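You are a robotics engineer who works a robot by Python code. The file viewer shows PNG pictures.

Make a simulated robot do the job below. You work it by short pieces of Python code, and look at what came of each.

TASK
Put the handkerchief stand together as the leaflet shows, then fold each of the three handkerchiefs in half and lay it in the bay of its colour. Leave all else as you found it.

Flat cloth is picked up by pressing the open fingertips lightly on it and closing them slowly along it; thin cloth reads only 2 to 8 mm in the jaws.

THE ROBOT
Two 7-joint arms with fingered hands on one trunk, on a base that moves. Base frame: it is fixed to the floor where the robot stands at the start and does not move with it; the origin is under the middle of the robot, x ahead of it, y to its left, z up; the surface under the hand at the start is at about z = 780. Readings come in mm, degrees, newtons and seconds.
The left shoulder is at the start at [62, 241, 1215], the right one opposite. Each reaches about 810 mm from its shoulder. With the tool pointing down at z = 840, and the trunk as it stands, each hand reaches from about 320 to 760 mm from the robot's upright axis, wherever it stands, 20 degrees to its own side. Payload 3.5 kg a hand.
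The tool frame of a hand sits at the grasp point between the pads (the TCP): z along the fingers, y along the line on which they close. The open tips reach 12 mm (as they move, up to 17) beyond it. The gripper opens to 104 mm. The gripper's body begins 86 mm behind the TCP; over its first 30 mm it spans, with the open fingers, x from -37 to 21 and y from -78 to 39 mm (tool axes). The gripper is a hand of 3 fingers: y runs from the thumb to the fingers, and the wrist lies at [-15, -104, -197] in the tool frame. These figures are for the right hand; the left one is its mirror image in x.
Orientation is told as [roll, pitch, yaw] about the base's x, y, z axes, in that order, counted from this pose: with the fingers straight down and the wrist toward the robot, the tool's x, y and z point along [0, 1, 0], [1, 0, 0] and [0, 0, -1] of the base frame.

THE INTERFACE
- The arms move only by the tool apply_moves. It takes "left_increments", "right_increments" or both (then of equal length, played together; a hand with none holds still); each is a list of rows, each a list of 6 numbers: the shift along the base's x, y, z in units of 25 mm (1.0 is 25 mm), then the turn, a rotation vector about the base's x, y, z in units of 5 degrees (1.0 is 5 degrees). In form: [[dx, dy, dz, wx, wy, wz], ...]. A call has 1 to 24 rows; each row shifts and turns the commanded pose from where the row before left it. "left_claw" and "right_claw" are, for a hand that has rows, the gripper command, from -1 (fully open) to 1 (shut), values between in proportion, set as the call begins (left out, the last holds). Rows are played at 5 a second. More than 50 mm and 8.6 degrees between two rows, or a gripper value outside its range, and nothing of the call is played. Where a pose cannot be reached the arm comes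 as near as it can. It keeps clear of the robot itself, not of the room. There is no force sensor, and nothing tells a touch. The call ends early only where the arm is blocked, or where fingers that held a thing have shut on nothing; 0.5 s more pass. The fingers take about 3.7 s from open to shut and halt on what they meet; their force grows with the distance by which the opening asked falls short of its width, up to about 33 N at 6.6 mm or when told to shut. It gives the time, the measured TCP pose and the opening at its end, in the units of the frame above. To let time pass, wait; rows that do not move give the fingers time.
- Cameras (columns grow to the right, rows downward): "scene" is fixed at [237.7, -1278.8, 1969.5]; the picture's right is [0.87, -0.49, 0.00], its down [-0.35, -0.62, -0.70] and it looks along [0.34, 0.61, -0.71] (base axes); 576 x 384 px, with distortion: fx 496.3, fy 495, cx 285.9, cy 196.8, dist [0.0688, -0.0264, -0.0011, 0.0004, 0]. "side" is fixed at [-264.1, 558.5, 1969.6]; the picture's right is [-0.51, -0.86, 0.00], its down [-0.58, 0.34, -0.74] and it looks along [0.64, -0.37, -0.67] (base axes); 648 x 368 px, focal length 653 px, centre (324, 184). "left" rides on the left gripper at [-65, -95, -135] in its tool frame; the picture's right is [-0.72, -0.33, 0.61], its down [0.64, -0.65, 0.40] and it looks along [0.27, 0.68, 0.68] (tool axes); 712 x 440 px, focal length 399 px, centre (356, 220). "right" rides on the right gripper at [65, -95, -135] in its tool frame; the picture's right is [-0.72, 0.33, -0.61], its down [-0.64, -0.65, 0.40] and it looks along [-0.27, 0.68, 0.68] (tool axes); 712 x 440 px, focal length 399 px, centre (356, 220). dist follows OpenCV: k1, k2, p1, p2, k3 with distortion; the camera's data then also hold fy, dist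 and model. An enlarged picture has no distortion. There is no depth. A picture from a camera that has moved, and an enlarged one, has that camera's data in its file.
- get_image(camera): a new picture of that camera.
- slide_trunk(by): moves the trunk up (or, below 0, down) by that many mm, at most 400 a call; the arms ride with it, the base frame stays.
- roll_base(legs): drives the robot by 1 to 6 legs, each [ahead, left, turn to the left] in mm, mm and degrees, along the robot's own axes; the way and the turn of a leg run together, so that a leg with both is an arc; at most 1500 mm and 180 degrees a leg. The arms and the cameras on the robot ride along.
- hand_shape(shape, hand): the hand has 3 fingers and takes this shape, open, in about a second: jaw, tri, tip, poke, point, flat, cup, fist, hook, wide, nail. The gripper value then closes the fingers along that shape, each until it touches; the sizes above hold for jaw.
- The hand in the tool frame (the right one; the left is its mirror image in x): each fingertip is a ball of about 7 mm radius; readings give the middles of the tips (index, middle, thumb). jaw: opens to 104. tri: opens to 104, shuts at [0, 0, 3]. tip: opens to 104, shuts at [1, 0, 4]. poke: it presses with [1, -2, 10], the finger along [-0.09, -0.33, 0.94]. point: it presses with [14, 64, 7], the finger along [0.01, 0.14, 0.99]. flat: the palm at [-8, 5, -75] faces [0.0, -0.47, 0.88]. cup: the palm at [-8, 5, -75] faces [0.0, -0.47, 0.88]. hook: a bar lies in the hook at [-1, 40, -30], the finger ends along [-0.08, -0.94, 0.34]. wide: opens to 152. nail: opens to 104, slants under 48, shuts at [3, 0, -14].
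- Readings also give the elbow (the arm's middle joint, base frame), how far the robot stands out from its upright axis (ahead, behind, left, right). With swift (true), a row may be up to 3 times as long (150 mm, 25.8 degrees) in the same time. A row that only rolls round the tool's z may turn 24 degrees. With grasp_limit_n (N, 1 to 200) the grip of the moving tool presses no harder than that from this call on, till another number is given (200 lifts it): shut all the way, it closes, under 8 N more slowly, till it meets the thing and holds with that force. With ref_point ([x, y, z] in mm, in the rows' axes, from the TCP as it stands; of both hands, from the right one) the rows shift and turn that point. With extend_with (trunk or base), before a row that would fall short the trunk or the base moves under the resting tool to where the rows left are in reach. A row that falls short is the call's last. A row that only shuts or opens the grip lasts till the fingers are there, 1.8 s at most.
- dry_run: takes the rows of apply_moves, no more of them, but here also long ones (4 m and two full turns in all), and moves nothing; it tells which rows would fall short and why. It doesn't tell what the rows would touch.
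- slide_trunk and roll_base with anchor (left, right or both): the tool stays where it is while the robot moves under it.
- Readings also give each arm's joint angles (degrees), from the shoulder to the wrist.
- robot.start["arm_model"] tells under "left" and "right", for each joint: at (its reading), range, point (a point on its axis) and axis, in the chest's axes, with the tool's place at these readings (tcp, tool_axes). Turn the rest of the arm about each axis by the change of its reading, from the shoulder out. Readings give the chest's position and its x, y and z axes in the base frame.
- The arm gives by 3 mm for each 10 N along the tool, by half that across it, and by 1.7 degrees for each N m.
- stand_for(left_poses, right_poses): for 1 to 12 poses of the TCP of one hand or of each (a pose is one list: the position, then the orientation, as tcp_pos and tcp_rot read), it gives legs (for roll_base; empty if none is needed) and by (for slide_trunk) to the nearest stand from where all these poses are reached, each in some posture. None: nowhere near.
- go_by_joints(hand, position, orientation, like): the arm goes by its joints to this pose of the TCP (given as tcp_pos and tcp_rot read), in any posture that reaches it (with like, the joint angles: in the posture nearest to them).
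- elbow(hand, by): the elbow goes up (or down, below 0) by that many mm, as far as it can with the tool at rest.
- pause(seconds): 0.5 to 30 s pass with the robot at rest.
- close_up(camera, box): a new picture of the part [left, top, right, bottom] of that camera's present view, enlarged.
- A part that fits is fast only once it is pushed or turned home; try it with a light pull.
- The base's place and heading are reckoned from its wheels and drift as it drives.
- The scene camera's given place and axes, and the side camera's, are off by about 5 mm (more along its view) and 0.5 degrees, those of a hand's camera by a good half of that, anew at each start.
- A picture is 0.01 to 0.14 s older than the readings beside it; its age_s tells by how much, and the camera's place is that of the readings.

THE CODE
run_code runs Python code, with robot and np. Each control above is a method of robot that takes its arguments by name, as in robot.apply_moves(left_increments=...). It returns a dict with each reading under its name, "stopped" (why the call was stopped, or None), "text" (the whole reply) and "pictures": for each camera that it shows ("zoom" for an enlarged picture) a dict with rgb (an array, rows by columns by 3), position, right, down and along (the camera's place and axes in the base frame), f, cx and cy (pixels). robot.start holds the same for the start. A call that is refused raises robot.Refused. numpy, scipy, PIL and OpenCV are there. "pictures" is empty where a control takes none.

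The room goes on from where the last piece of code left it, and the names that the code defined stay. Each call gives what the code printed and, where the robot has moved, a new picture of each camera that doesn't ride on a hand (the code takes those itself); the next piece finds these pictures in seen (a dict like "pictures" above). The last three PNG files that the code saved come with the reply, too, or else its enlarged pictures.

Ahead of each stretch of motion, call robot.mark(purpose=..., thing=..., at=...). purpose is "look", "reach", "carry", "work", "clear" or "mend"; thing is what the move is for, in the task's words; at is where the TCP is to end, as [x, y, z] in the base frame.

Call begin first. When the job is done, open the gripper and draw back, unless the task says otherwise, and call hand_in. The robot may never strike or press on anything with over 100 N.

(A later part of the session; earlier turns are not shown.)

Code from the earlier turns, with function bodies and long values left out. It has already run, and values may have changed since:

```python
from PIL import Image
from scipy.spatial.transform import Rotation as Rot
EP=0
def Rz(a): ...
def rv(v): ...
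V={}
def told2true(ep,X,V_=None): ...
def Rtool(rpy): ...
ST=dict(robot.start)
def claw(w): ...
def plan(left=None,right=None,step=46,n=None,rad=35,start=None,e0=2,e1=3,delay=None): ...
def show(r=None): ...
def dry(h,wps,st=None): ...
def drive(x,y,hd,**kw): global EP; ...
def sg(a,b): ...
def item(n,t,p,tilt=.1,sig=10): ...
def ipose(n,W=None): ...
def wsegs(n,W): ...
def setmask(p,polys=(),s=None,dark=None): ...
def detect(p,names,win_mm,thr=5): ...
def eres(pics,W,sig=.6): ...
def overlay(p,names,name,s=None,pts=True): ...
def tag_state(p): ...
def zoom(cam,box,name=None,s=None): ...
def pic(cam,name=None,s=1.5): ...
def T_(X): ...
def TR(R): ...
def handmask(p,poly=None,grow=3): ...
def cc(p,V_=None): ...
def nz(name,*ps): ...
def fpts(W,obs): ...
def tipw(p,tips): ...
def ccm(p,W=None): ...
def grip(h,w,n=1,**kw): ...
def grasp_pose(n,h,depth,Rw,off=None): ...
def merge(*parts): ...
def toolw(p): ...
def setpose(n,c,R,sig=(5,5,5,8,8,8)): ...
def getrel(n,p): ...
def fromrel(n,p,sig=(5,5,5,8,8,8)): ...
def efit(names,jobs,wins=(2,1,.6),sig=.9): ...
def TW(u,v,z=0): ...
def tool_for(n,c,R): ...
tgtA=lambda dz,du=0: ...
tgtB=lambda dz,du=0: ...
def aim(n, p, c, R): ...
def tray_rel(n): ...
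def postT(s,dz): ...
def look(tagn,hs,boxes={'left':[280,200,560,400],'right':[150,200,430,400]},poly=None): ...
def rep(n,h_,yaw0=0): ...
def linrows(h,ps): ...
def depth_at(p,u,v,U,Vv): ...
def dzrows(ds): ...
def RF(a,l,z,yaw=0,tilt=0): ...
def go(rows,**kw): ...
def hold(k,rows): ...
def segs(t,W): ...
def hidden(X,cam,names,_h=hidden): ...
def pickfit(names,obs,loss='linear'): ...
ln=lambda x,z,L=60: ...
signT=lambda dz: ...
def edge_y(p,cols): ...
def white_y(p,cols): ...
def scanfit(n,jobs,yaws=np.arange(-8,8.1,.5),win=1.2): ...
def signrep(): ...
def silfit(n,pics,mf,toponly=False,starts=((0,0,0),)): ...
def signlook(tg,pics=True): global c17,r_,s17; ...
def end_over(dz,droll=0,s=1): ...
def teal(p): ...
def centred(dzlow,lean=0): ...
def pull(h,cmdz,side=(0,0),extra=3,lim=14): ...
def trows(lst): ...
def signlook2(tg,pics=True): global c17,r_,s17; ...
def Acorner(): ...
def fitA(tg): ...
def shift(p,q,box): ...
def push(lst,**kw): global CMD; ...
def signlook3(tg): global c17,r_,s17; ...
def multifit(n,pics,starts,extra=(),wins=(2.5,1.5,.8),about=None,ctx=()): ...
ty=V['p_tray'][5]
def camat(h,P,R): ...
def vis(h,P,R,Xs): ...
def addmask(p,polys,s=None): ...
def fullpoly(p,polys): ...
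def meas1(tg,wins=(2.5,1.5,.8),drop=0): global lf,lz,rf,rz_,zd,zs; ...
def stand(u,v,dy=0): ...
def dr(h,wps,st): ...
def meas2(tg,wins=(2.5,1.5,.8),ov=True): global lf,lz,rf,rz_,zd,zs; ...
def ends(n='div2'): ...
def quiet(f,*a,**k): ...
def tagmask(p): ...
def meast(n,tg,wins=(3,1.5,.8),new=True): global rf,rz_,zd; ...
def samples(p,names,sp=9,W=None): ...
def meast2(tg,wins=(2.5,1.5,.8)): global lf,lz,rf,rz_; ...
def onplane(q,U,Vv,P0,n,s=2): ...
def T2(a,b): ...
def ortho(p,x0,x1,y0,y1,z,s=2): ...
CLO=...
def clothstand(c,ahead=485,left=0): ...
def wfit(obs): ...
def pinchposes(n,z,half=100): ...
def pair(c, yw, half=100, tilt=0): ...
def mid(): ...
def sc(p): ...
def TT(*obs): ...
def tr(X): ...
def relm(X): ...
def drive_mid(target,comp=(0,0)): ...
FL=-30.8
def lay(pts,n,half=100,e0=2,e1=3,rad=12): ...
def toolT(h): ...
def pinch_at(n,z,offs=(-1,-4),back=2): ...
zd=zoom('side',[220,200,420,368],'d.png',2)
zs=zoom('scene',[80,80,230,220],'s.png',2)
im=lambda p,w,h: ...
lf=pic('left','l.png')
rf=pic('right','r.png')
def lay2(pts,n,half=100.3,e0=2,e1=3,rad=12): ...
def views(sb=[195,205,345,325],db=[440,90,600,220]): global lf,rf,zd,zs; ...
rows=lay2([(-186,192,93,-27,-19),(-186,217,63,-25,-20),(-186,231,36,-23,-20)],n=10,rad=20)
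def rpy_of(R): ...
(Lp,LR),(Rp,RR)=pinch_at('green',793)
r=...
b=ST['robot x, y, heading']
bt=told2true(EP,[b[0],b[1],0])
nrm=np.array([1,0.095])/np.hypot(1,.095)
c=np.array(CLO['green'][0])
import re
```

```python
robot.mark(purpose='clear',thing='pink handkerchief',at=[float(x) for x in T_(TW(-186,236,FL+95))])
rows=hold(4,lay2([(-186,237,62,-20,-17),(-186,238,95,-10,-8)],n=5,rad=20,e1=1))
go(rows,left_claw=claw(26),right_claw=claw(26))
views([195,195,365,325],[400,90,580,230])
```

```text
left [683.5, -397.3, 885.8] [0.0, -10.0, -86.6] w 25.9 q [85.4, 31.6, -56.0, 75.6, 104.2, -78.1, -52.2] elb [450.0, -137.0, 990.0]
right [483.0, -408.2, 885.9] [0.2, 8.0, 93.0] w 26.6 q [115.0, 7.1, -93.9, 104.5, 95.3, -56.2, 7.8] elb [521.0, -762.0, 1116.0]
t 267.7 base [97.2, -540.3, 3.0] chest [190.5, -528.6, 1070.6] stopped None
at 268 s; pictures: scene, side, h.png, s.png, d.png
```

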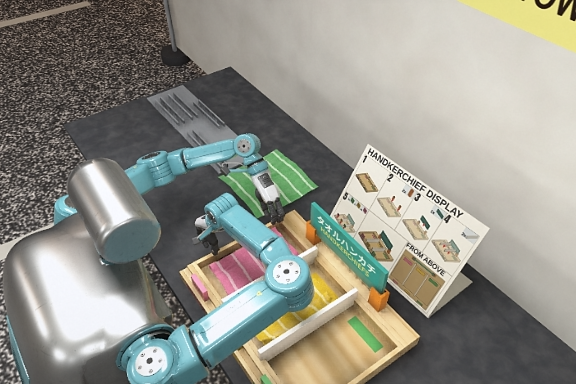

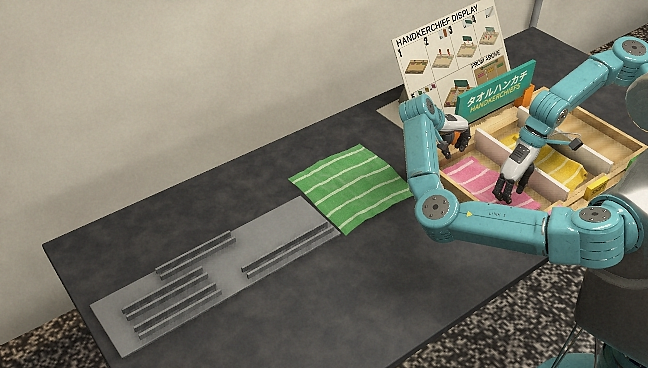

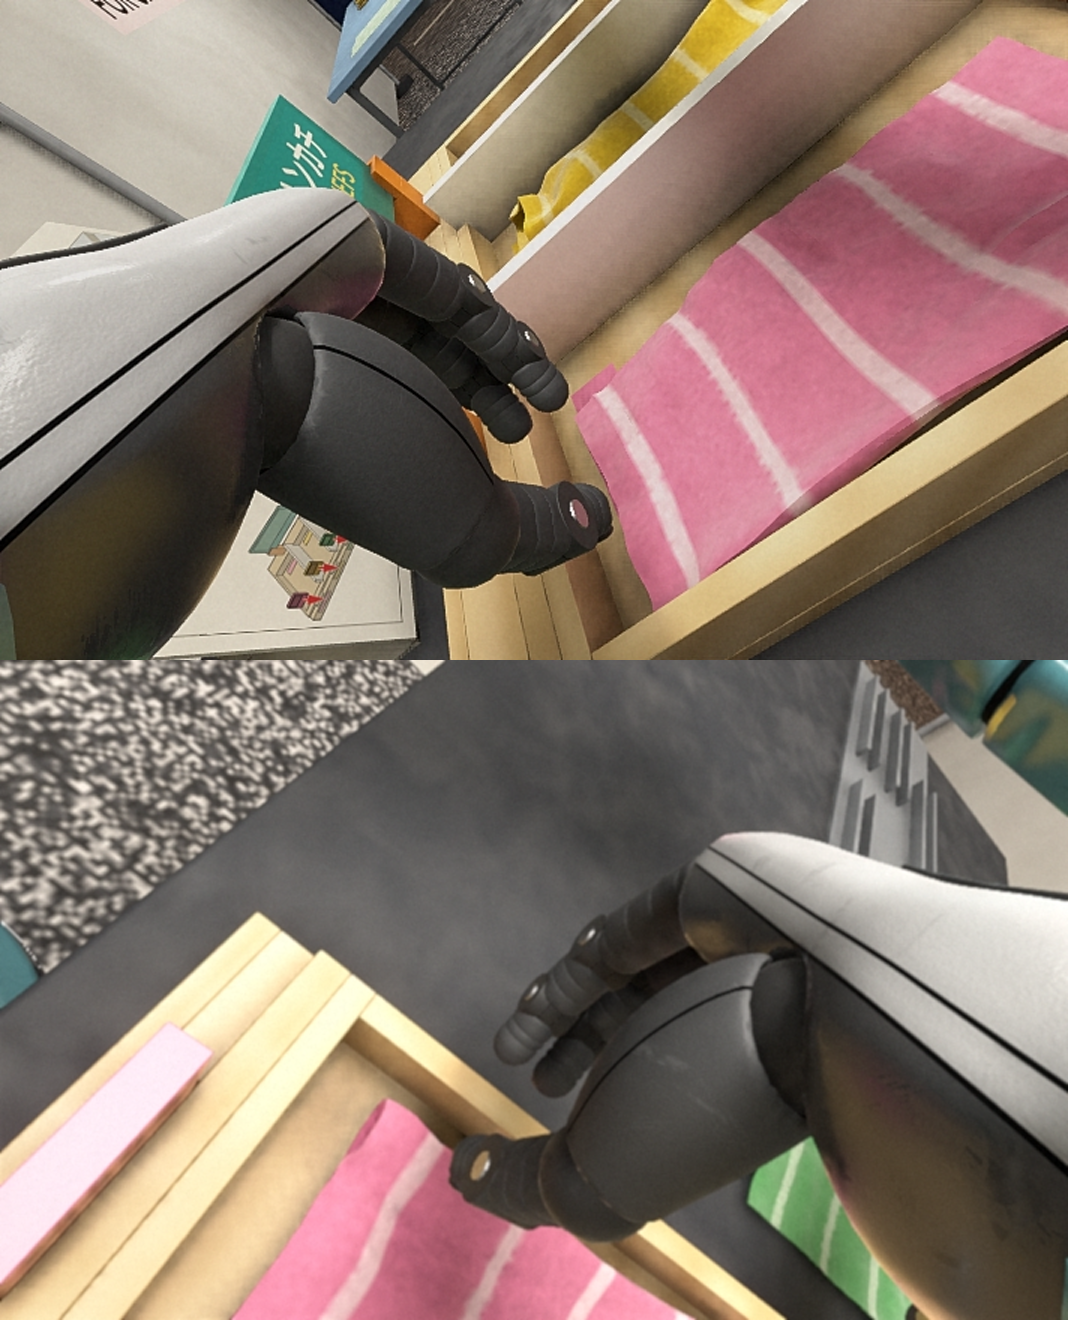

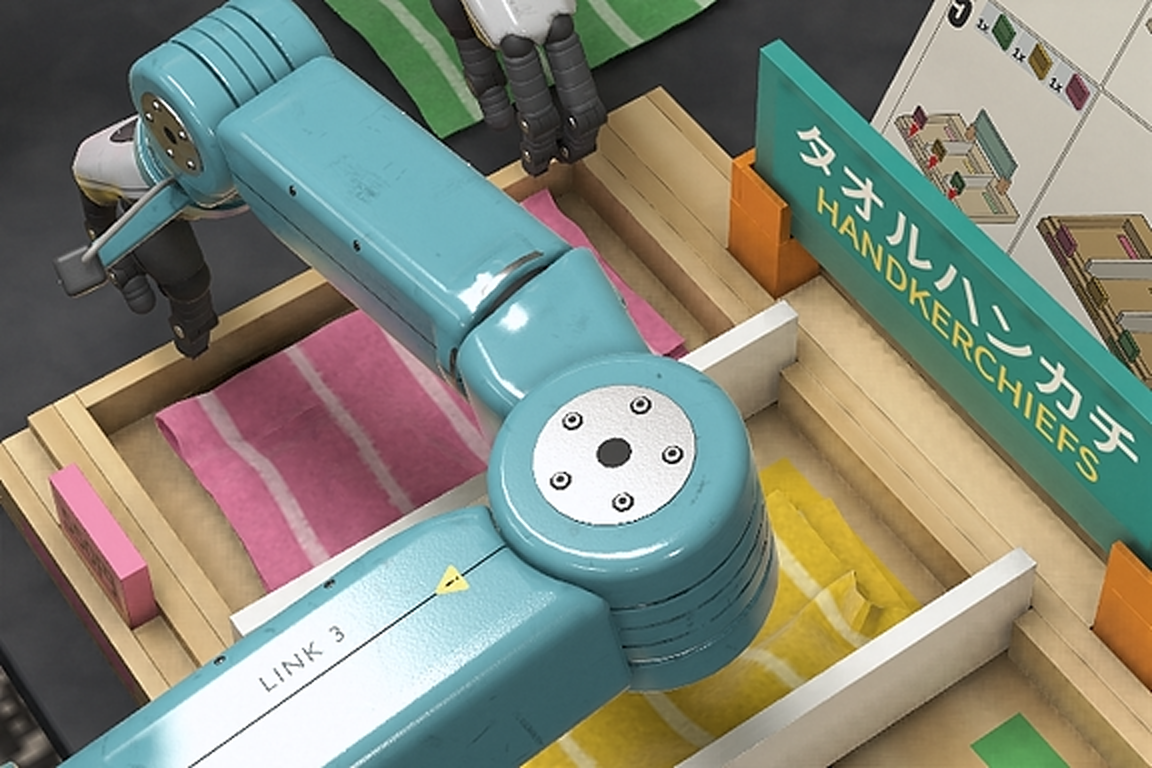

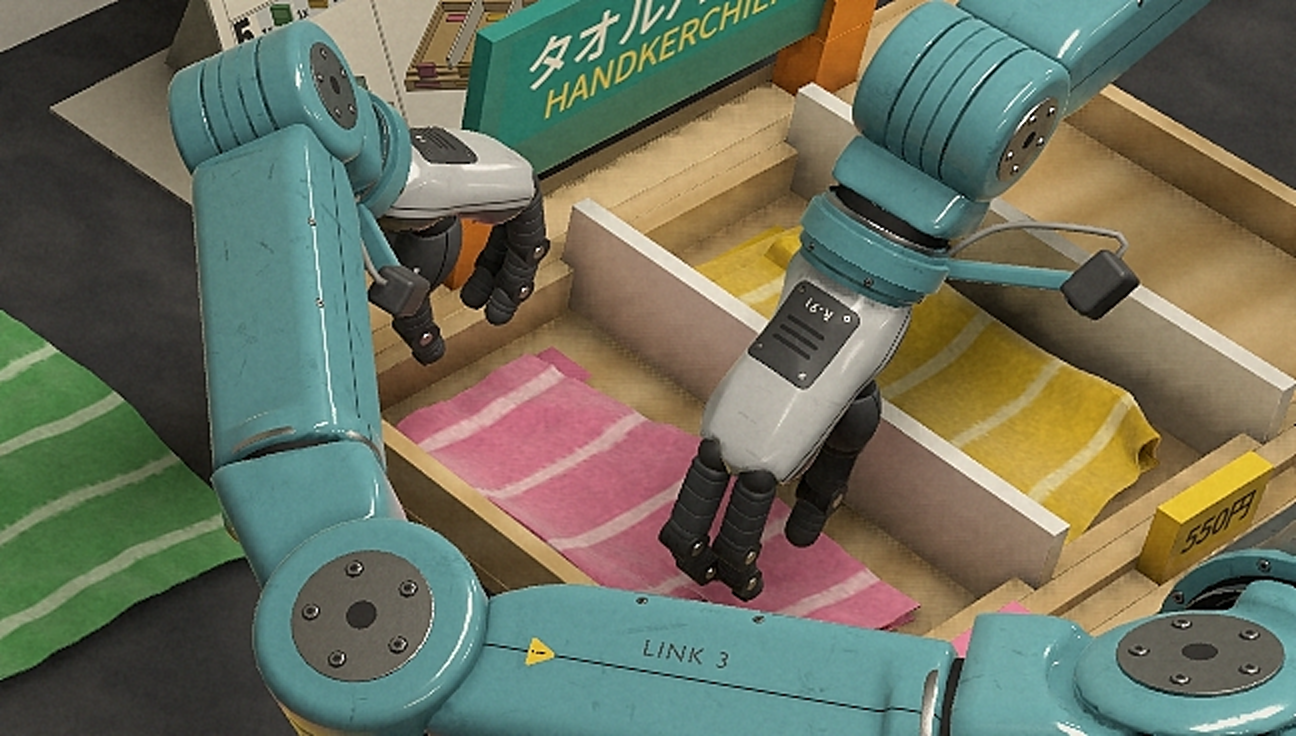

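```python
th=V['e%d'%EP][2]
cg=np.array(CLO['green'][0]);dg=Rz(6.3)@[1,0,0]
for dist,left in ((240,0),(240,40),(250,0),(240,-40)):
    p=np.r_[cg,0]-Rz(ty)@[470+dist,left,0]
    x,y,_=T_(p);st=(x,y,ty-th)
    D=TR(np.eye(3))@dg*150
    a=dr('left',[(Lp-D+[0,0,60],LR),(Lp-D,LR)],st);bb=dr('right',[(Rp+[0,0,60],RR),(Rp,RR),(Rp-D,RR)],st)
    print(dist,left,np.round(st,1),'L',a[:150].replace('\n',' '),'| R',bb[:150].replace('\n',' '))
rows=plan(left=[RF(610,250,905,-90)],right=[RF(470,90,905,90),RF(570,0,905,90)],n=9)
print(robot.dry_run(**rows)['text'])
z=zoom('side',[290,150,400,250]);Image.fromarray(im(z,1296,736)).save('d.png')
z=zoom('scene',[200,130,340,230]);Image.fromarray(im(z,1152,768)).save('s.png')
```

```text
240 0 [  94.4 -208.4    3.2] L ok | R ok
240 40 [  96.6 -248.3    3.2] L ok | R ok
250 0 [  84.4 -209.     3.2] L left hand would fall short: row 20, 24 (row 20: the arm is stretched; short by 8.0 mm and 0.0 degrees; the last pose is in reach with the trunk moved  | R ok
240 -40 [  92.1 -168.5    3.2] L left hand would fall short: row 19, 20, 21, 22, 23, 24 (row 19: the arm is stretched; short by 7.0 mm and 0.0 degrees; the last pose is in reach with  | R ok
every row is in reach
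left fingertips at the last pose, as now bent (base frame): [[689.0, -279.0, 901.0], [706.0, -278.0, 901.0], [693.0, -238.0, 902.0]]
right fingertips at the last pose, as now bent (base frame): [[659.0, -491.0, 901.0], [676.0, -490.0, 901.0], [667.0, -532.0, 902.0]]
at 268 s; pictures: scene, side, d.png, s.png
```

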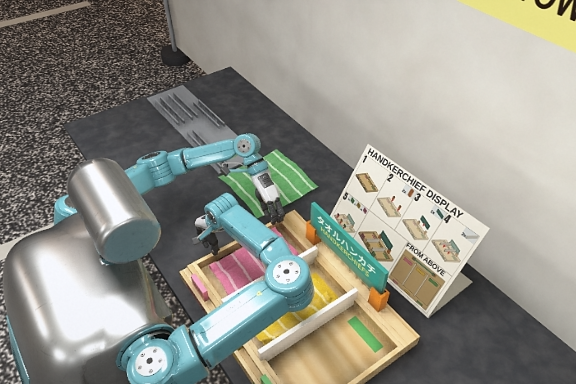

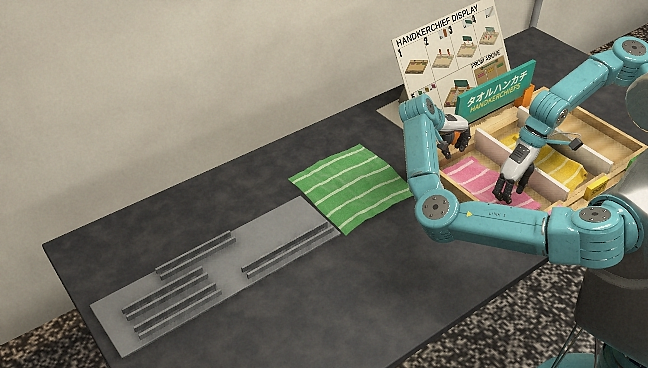

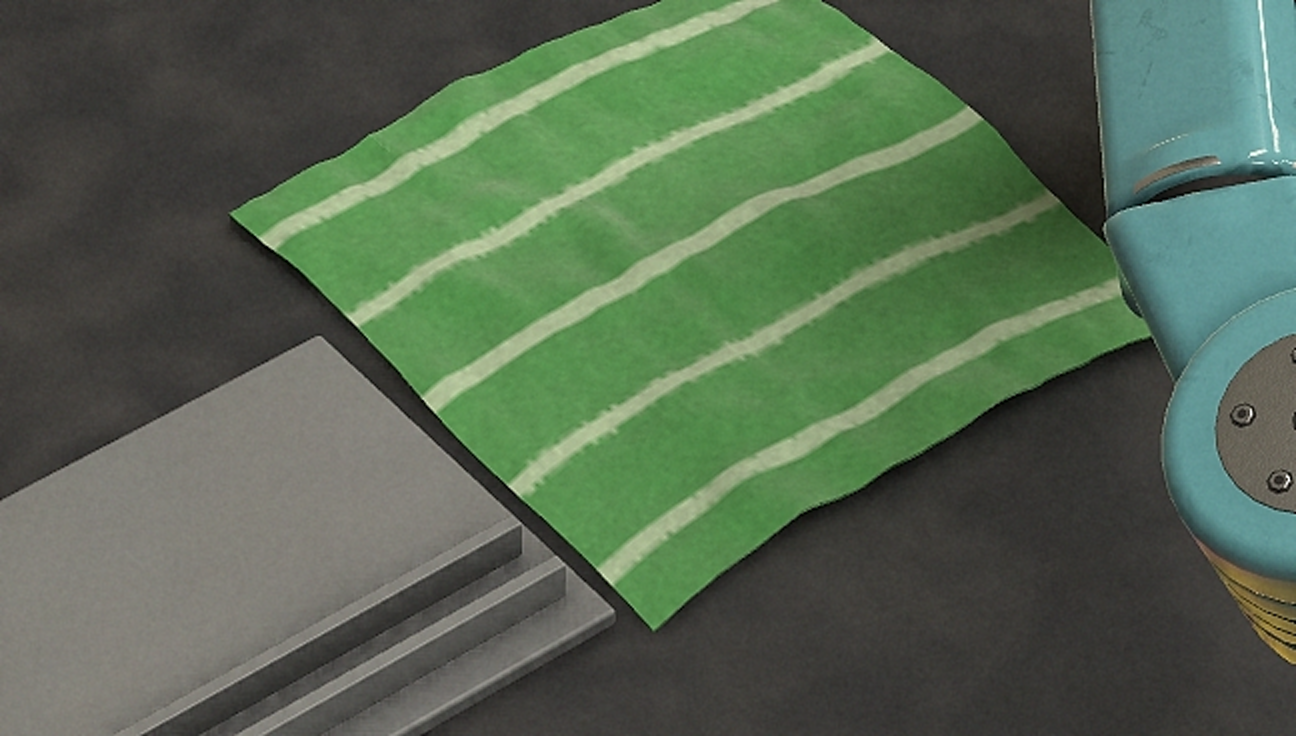

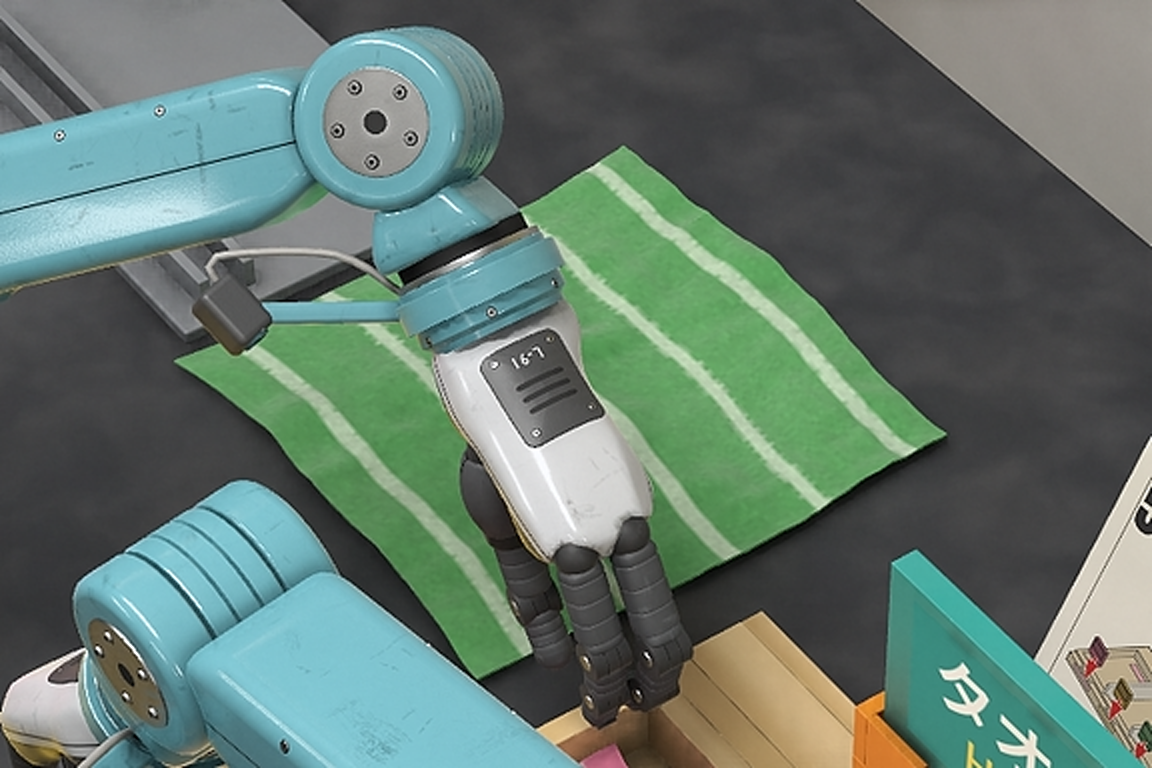

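```python
robot.mark(purpose='reach',thing='green handkerchief',at=[float(x) for x in Rp])
rows=plan(left=[RF(600,250,905,-90)],right=[RF(470,90,905,90),RF(570,20,905,90)],n=8)
go(rows,left_claw=claw(60),right_claw=claw(60))
p=np.r_[cg,0]-Rz(ty)@[470+245,20,0]
x,y,_=T_(p);drive(x,y,ty-V['e%d'%EP][2]);show()
views([200,130,340,230],[290,130,450,260])
```

```text
left [683.7, -259.2, 904.4] [-0.2, -0.2, -87.0] w 60.9 q [91.1, 40.1, -54.9, 67.2, 103.8, -93.6, -62.5] elb [431.9, -99.0, 1021.0]
right [665.6, -491.3, 904.8] [0.1, 0.0, 93.2] w 58.4 q [106.2, 17.9, -84.1, 74.3, 110.9, -65.7, -37.3] elb [521.0, -818.0, 1072.0]
t 269.7 base [97.2, -540.4, 3.0] chest [190.9, -528.7, 1069.5] stopped None
left [680.5, 40.5, 904.7] [-0.2, -0.2, -87.2] w 60.9 q [91.2, 40.0, -54.9, 67.1, 103.7, -93.6, -62.6] elb [429.0, 201.0, 1021.0]
right [661.4, -191.1, 904.8] [0.0, 0.0, 93.0] w 58.4 q [106.2, 17.8, -84.2, 74.5, 110.8, -65.7, -37.2] elb [516.0, -518.0, 1073.0]
t 272.0 base [92.5, -230.1, 2.9] chest [186.9, -227.6, 1069.5] stopped None
at 272 s; pictures: scene, side, h.png, s.png, d.png
```

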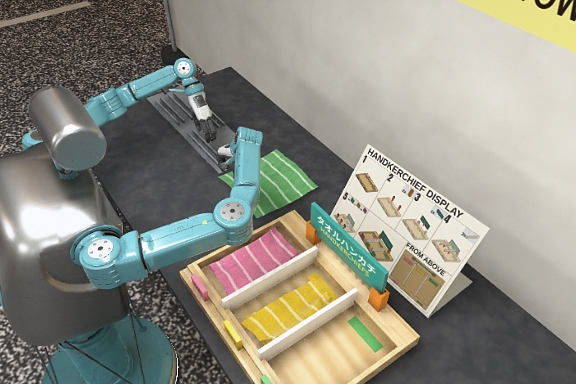

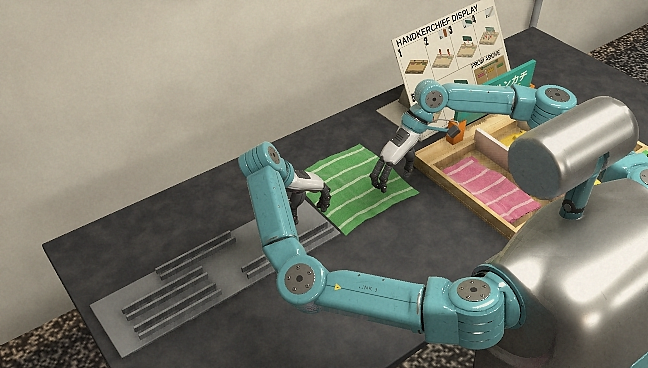

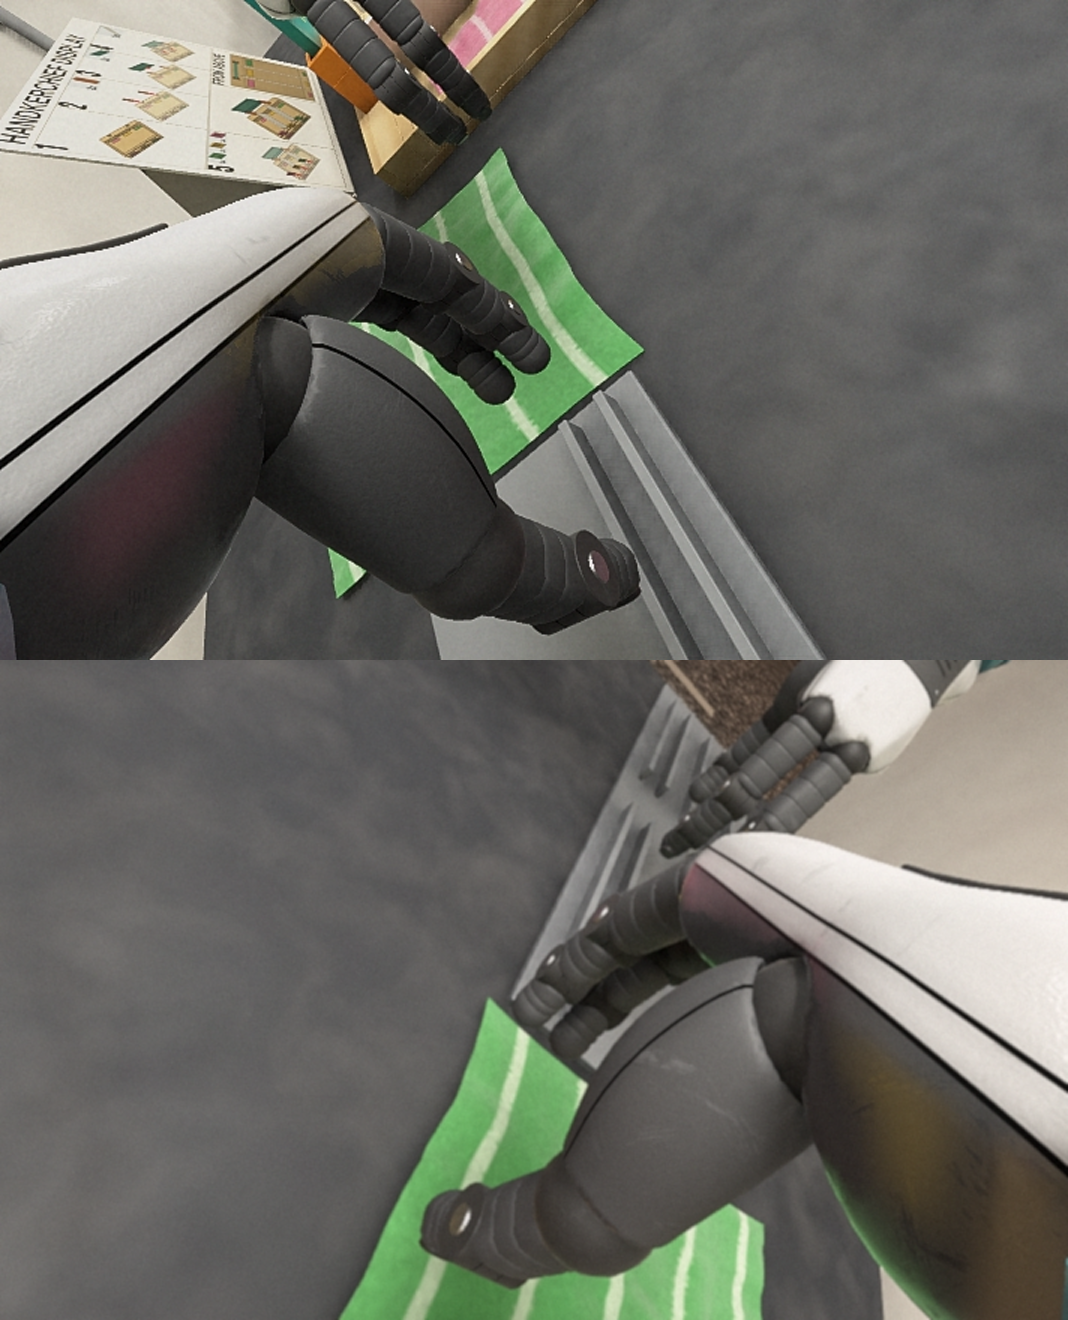

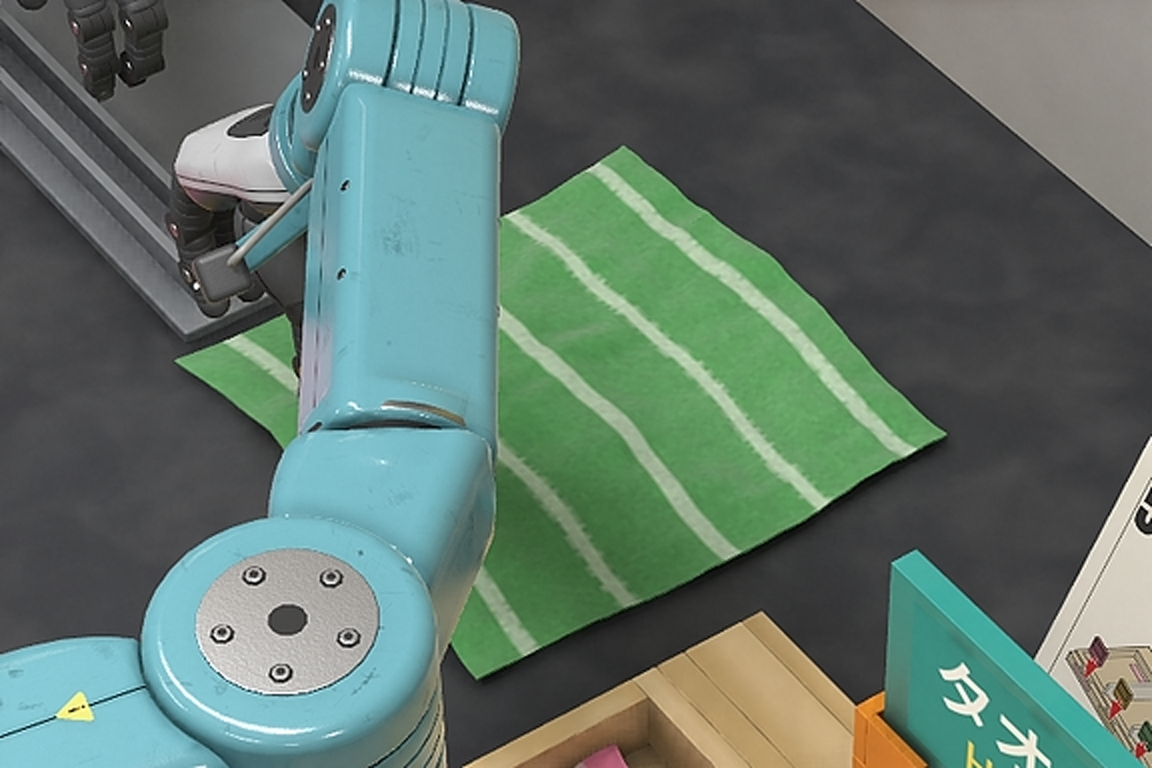

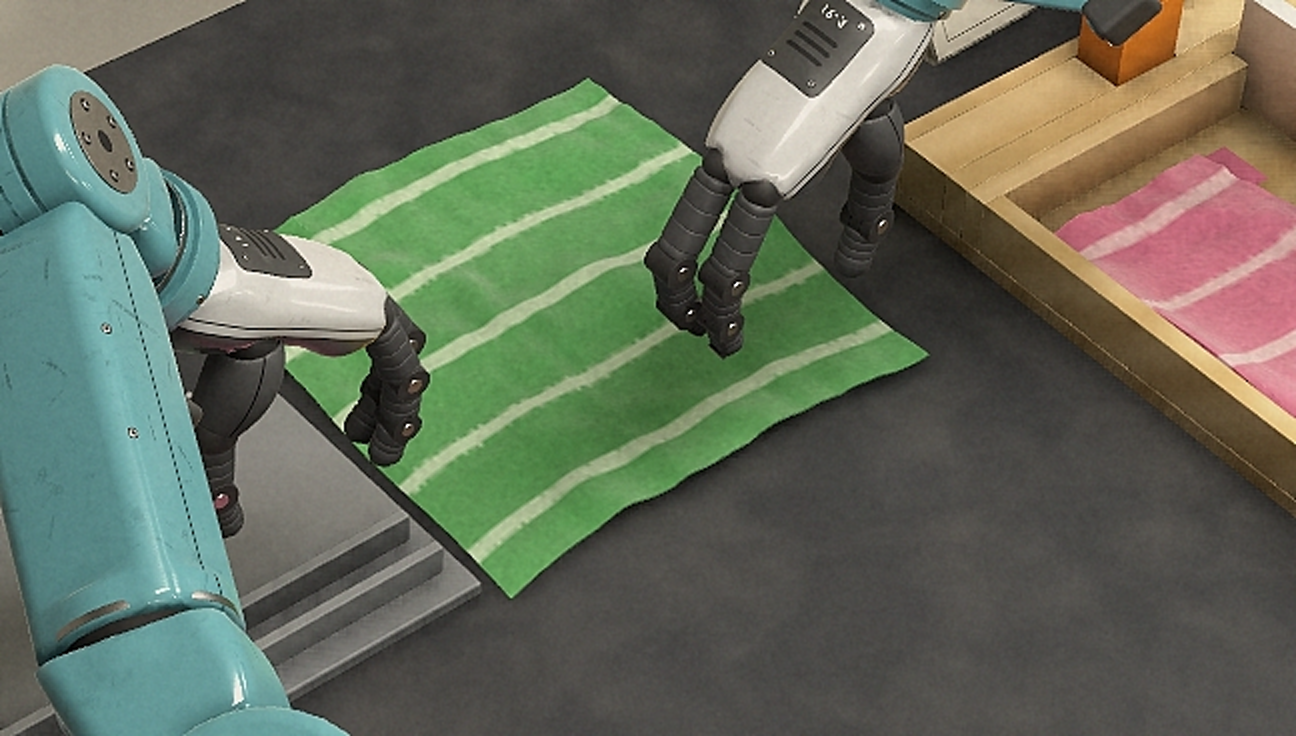

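```python
G=dict(FL=(906.5,-20.8,788.9),FR=(935.7,-269.2,787.9),NR=(686.1,-294.1,786.5),NL=(656.9,-47.6,783.4))
G={k:np.array(v) for k,v in G.items()}
wfit([(lf,G['NR'],501,149),(lf,G['NL'],644,350),(lf,G['FL'],338,598),(rf,G['NL'],488,997-660),(rf,G['FL'],765,1224-660)])
print(TT((lf,644,350),(rf,488,337)),TT((lf,338,598),(rf,765,564)),TT((zs,176,361),(zd,511,598)),TT((zs,478,680),(zd,929,355)),TT((zs,946,435),(zd,589,79)))
(Lp,LR),(Rp,RR)=pinch_at('green',799);print(Lp,Rp)
b=ST['robot x, y, heading'];bt=told2true(EP,[b[0],b[1],0]);print('from edge',309*nrm[0]-nrm@bt[:2])
```

```text
res [-0.5 -1.2  0.3 -0.  -0.5 -0.1  1.1  0.5 -0.9 -0.6] [ -4.47 -15.51   2.46] [0.73 2.32 0.19]
(array([656.5, -47.8, 783.2]), [0.7, 0.7]) (array([907.1, -20.8, 788.7]), [0.7, 0.7]) (array([656.8, -47.7, 783.6]), [0.2, 0.2]) (array([ 686.1, -294.5,  786.4]), [0.0, 0.0]) (array([ 935.5, -267.5,  787.5]), [0.0, 0.0])
[ 901.73 -167.34  799.  ] [ 702.38 -183.72  799.  ]
from edge 243.20432175545233
at 272 s; pictures: none, as the robot has not moved
```

```python
rows=plan(right=[(Rp+[-8,0,45],RR),(Rp,RR)],n=7,e1=2)
rows['right_increments']+=dzrows([-3.5,-3,-2])
go(rows)
print(ST['right_fingertips'])
views([200,130,340,230],[290,130,450,260])
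```

```text
left [680.2, 40.8, 905.3] [-0.2, -0.2, -87.2] w 60.9 q [91.3, 40.0, -54.9, 67.1, 103.8, -93.6, -62.5] elb [429.0, 201.0, 1021.0]
right [702.1, -183.1, 793.0] [-0.2, -0.7, 93.6] w 58.4 q [94.7, 9.6, -85.4, 54.7, 109.9, -61.5, -54.7] elb [516.0, -475.0, 1012.0]
t 274.1 base [92.5, -229.6, 2.9] chest [186.4, -227.3, 1069.5] stopped None
[[6.2, 36.8, 4.3], [-10.8, 37.4, 3.9], [-0.6, -38.1, 2.8]]
at 274 s; pictures: scene, side, h.png, s.png, d.png
```

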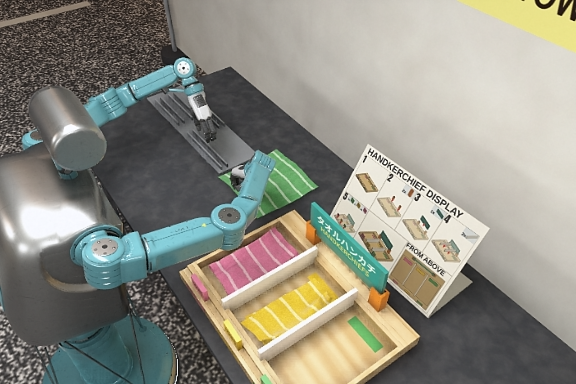

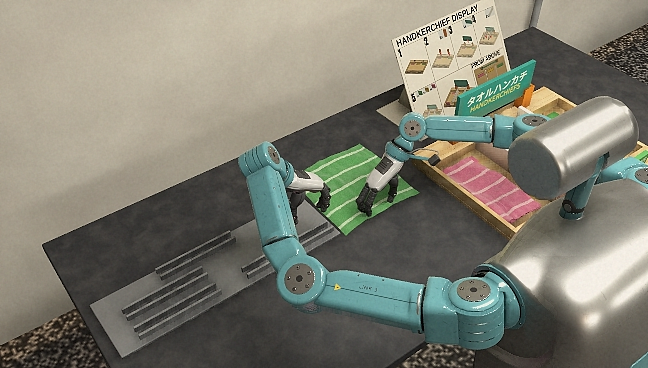

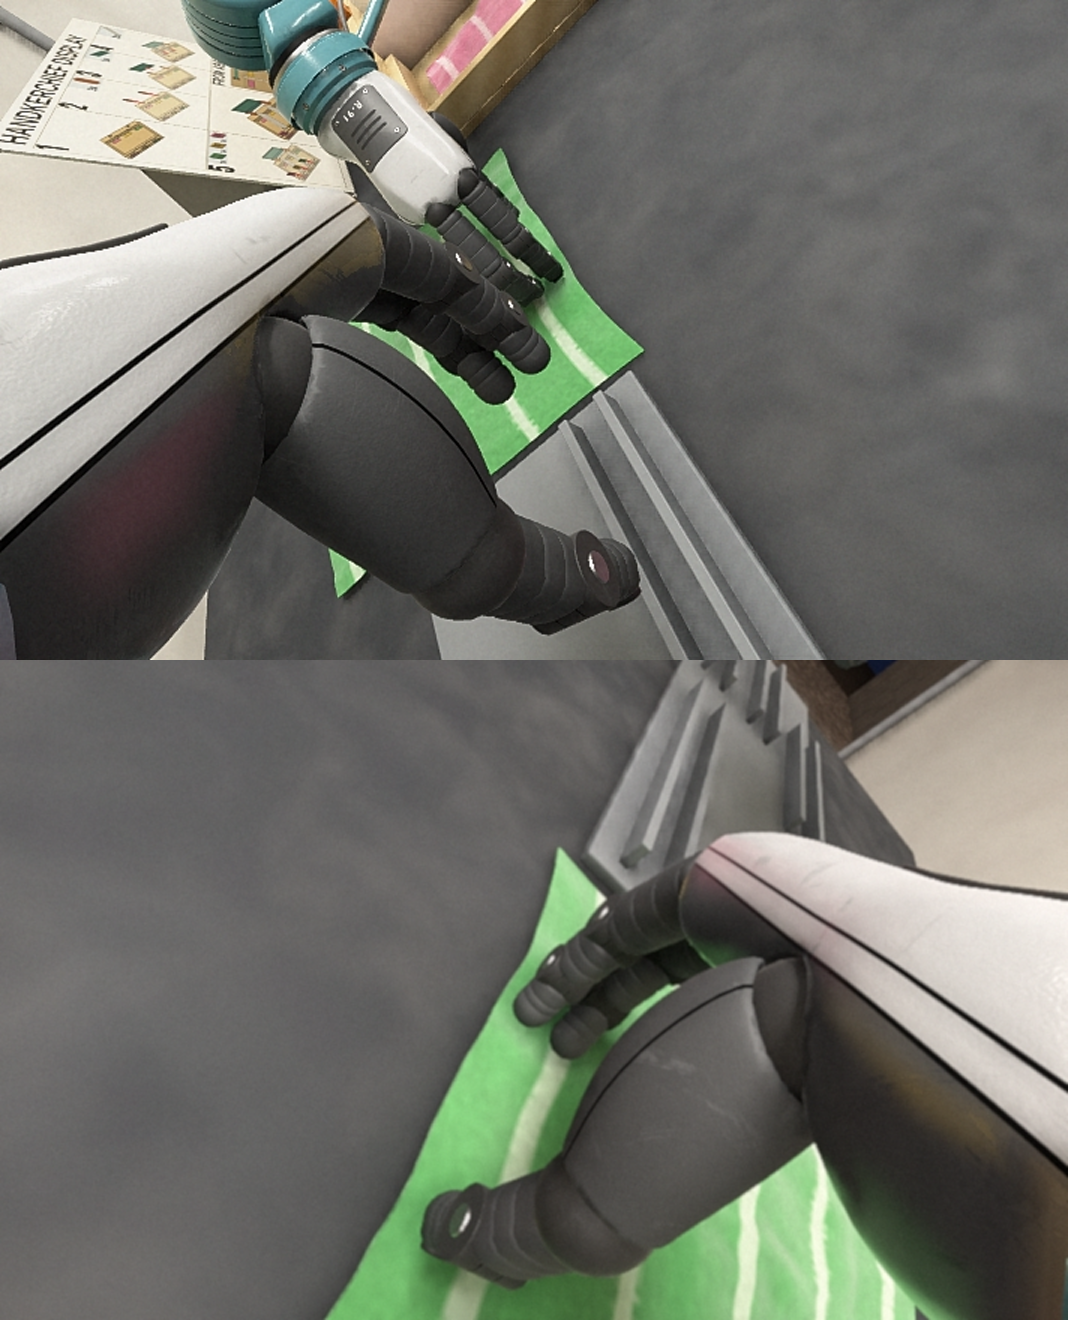

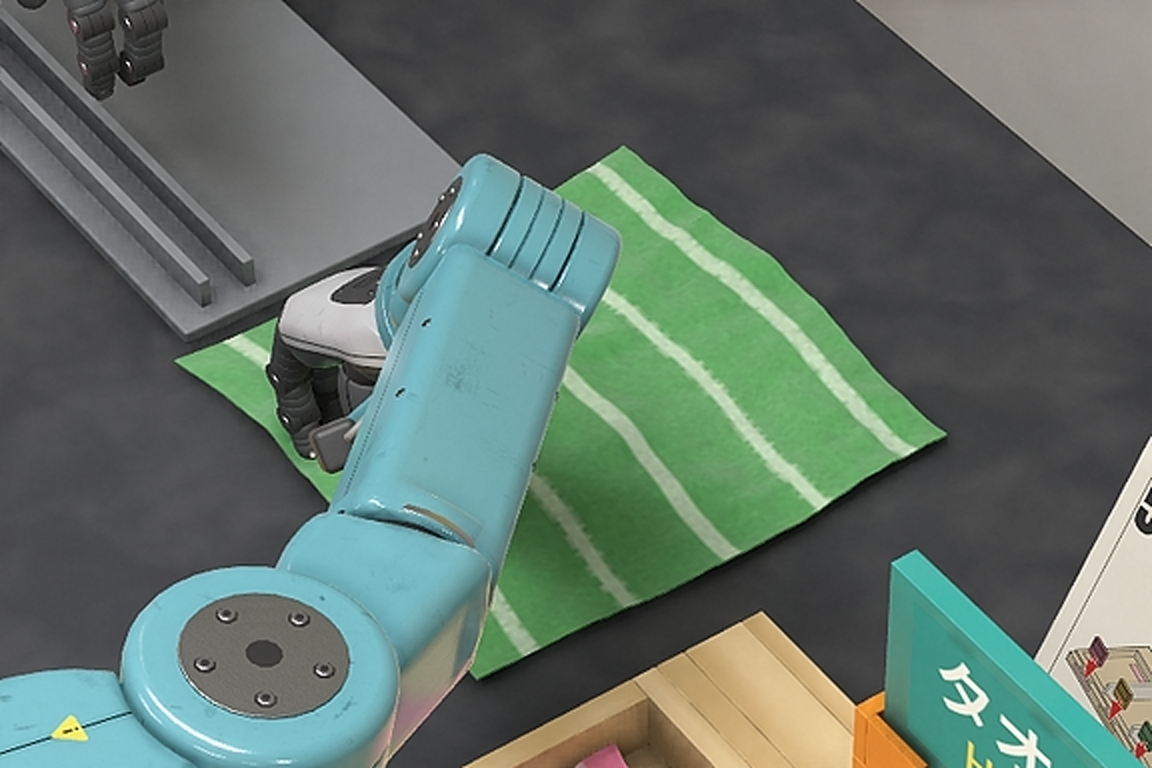

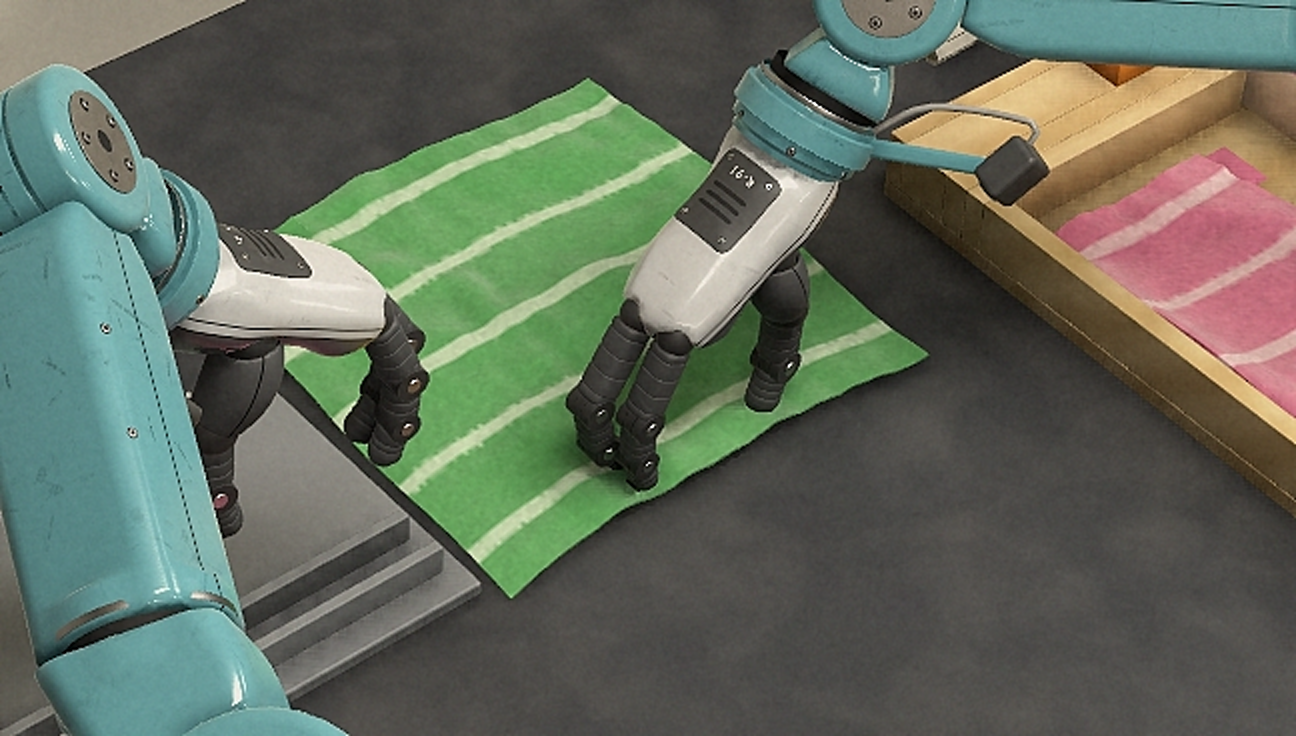

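```python
dt_=Rz(-V['e%d'%EP][2])@(Rz(6.3+2.5)@[-1,0,0])
robot.mark(purpose='work',thing='green handkerchief',at=[float(x) for x in Rp+dt_*210-[0,0,6]])
def slide(ds): return [[float(x) for x in np.r_[dt_*d/25,0,0,0]] for d in ds]
go({'right_increments':slide([4,7,8,5])})
print(ST['right_fingertips'])
views([200,130,340,230],[290,130,450,260])
```

```text
left [680.3, 40.3, 905.1] [-0.2, -0.2, -87.2] w 60.9 q [91.3, 40.0, -54.9, 67.1, 103.8, -93.6, -62.5] elb [429.0, 201.0, 1021.0]
right [679.1, -187.6, 792.8] [-0.3, -0.5, 93.6] w 46.5 q [94.6, 14.5, -86.5, 65.7, 107.1, -58.7, -48.1] elb [514.0, -500.0, 1011.0]
t 275.4 base [92.5, -229.6, 2.9] chest [186.5, -227.7, 1069.4] stopped None
[[6.4, 29.1, 3.9], [-11.4, 32.0, 3.7], [-1.4, -27.6, 2.4]]
at 276 s; pictures: scene, side, h.png, s.png, d.png
```

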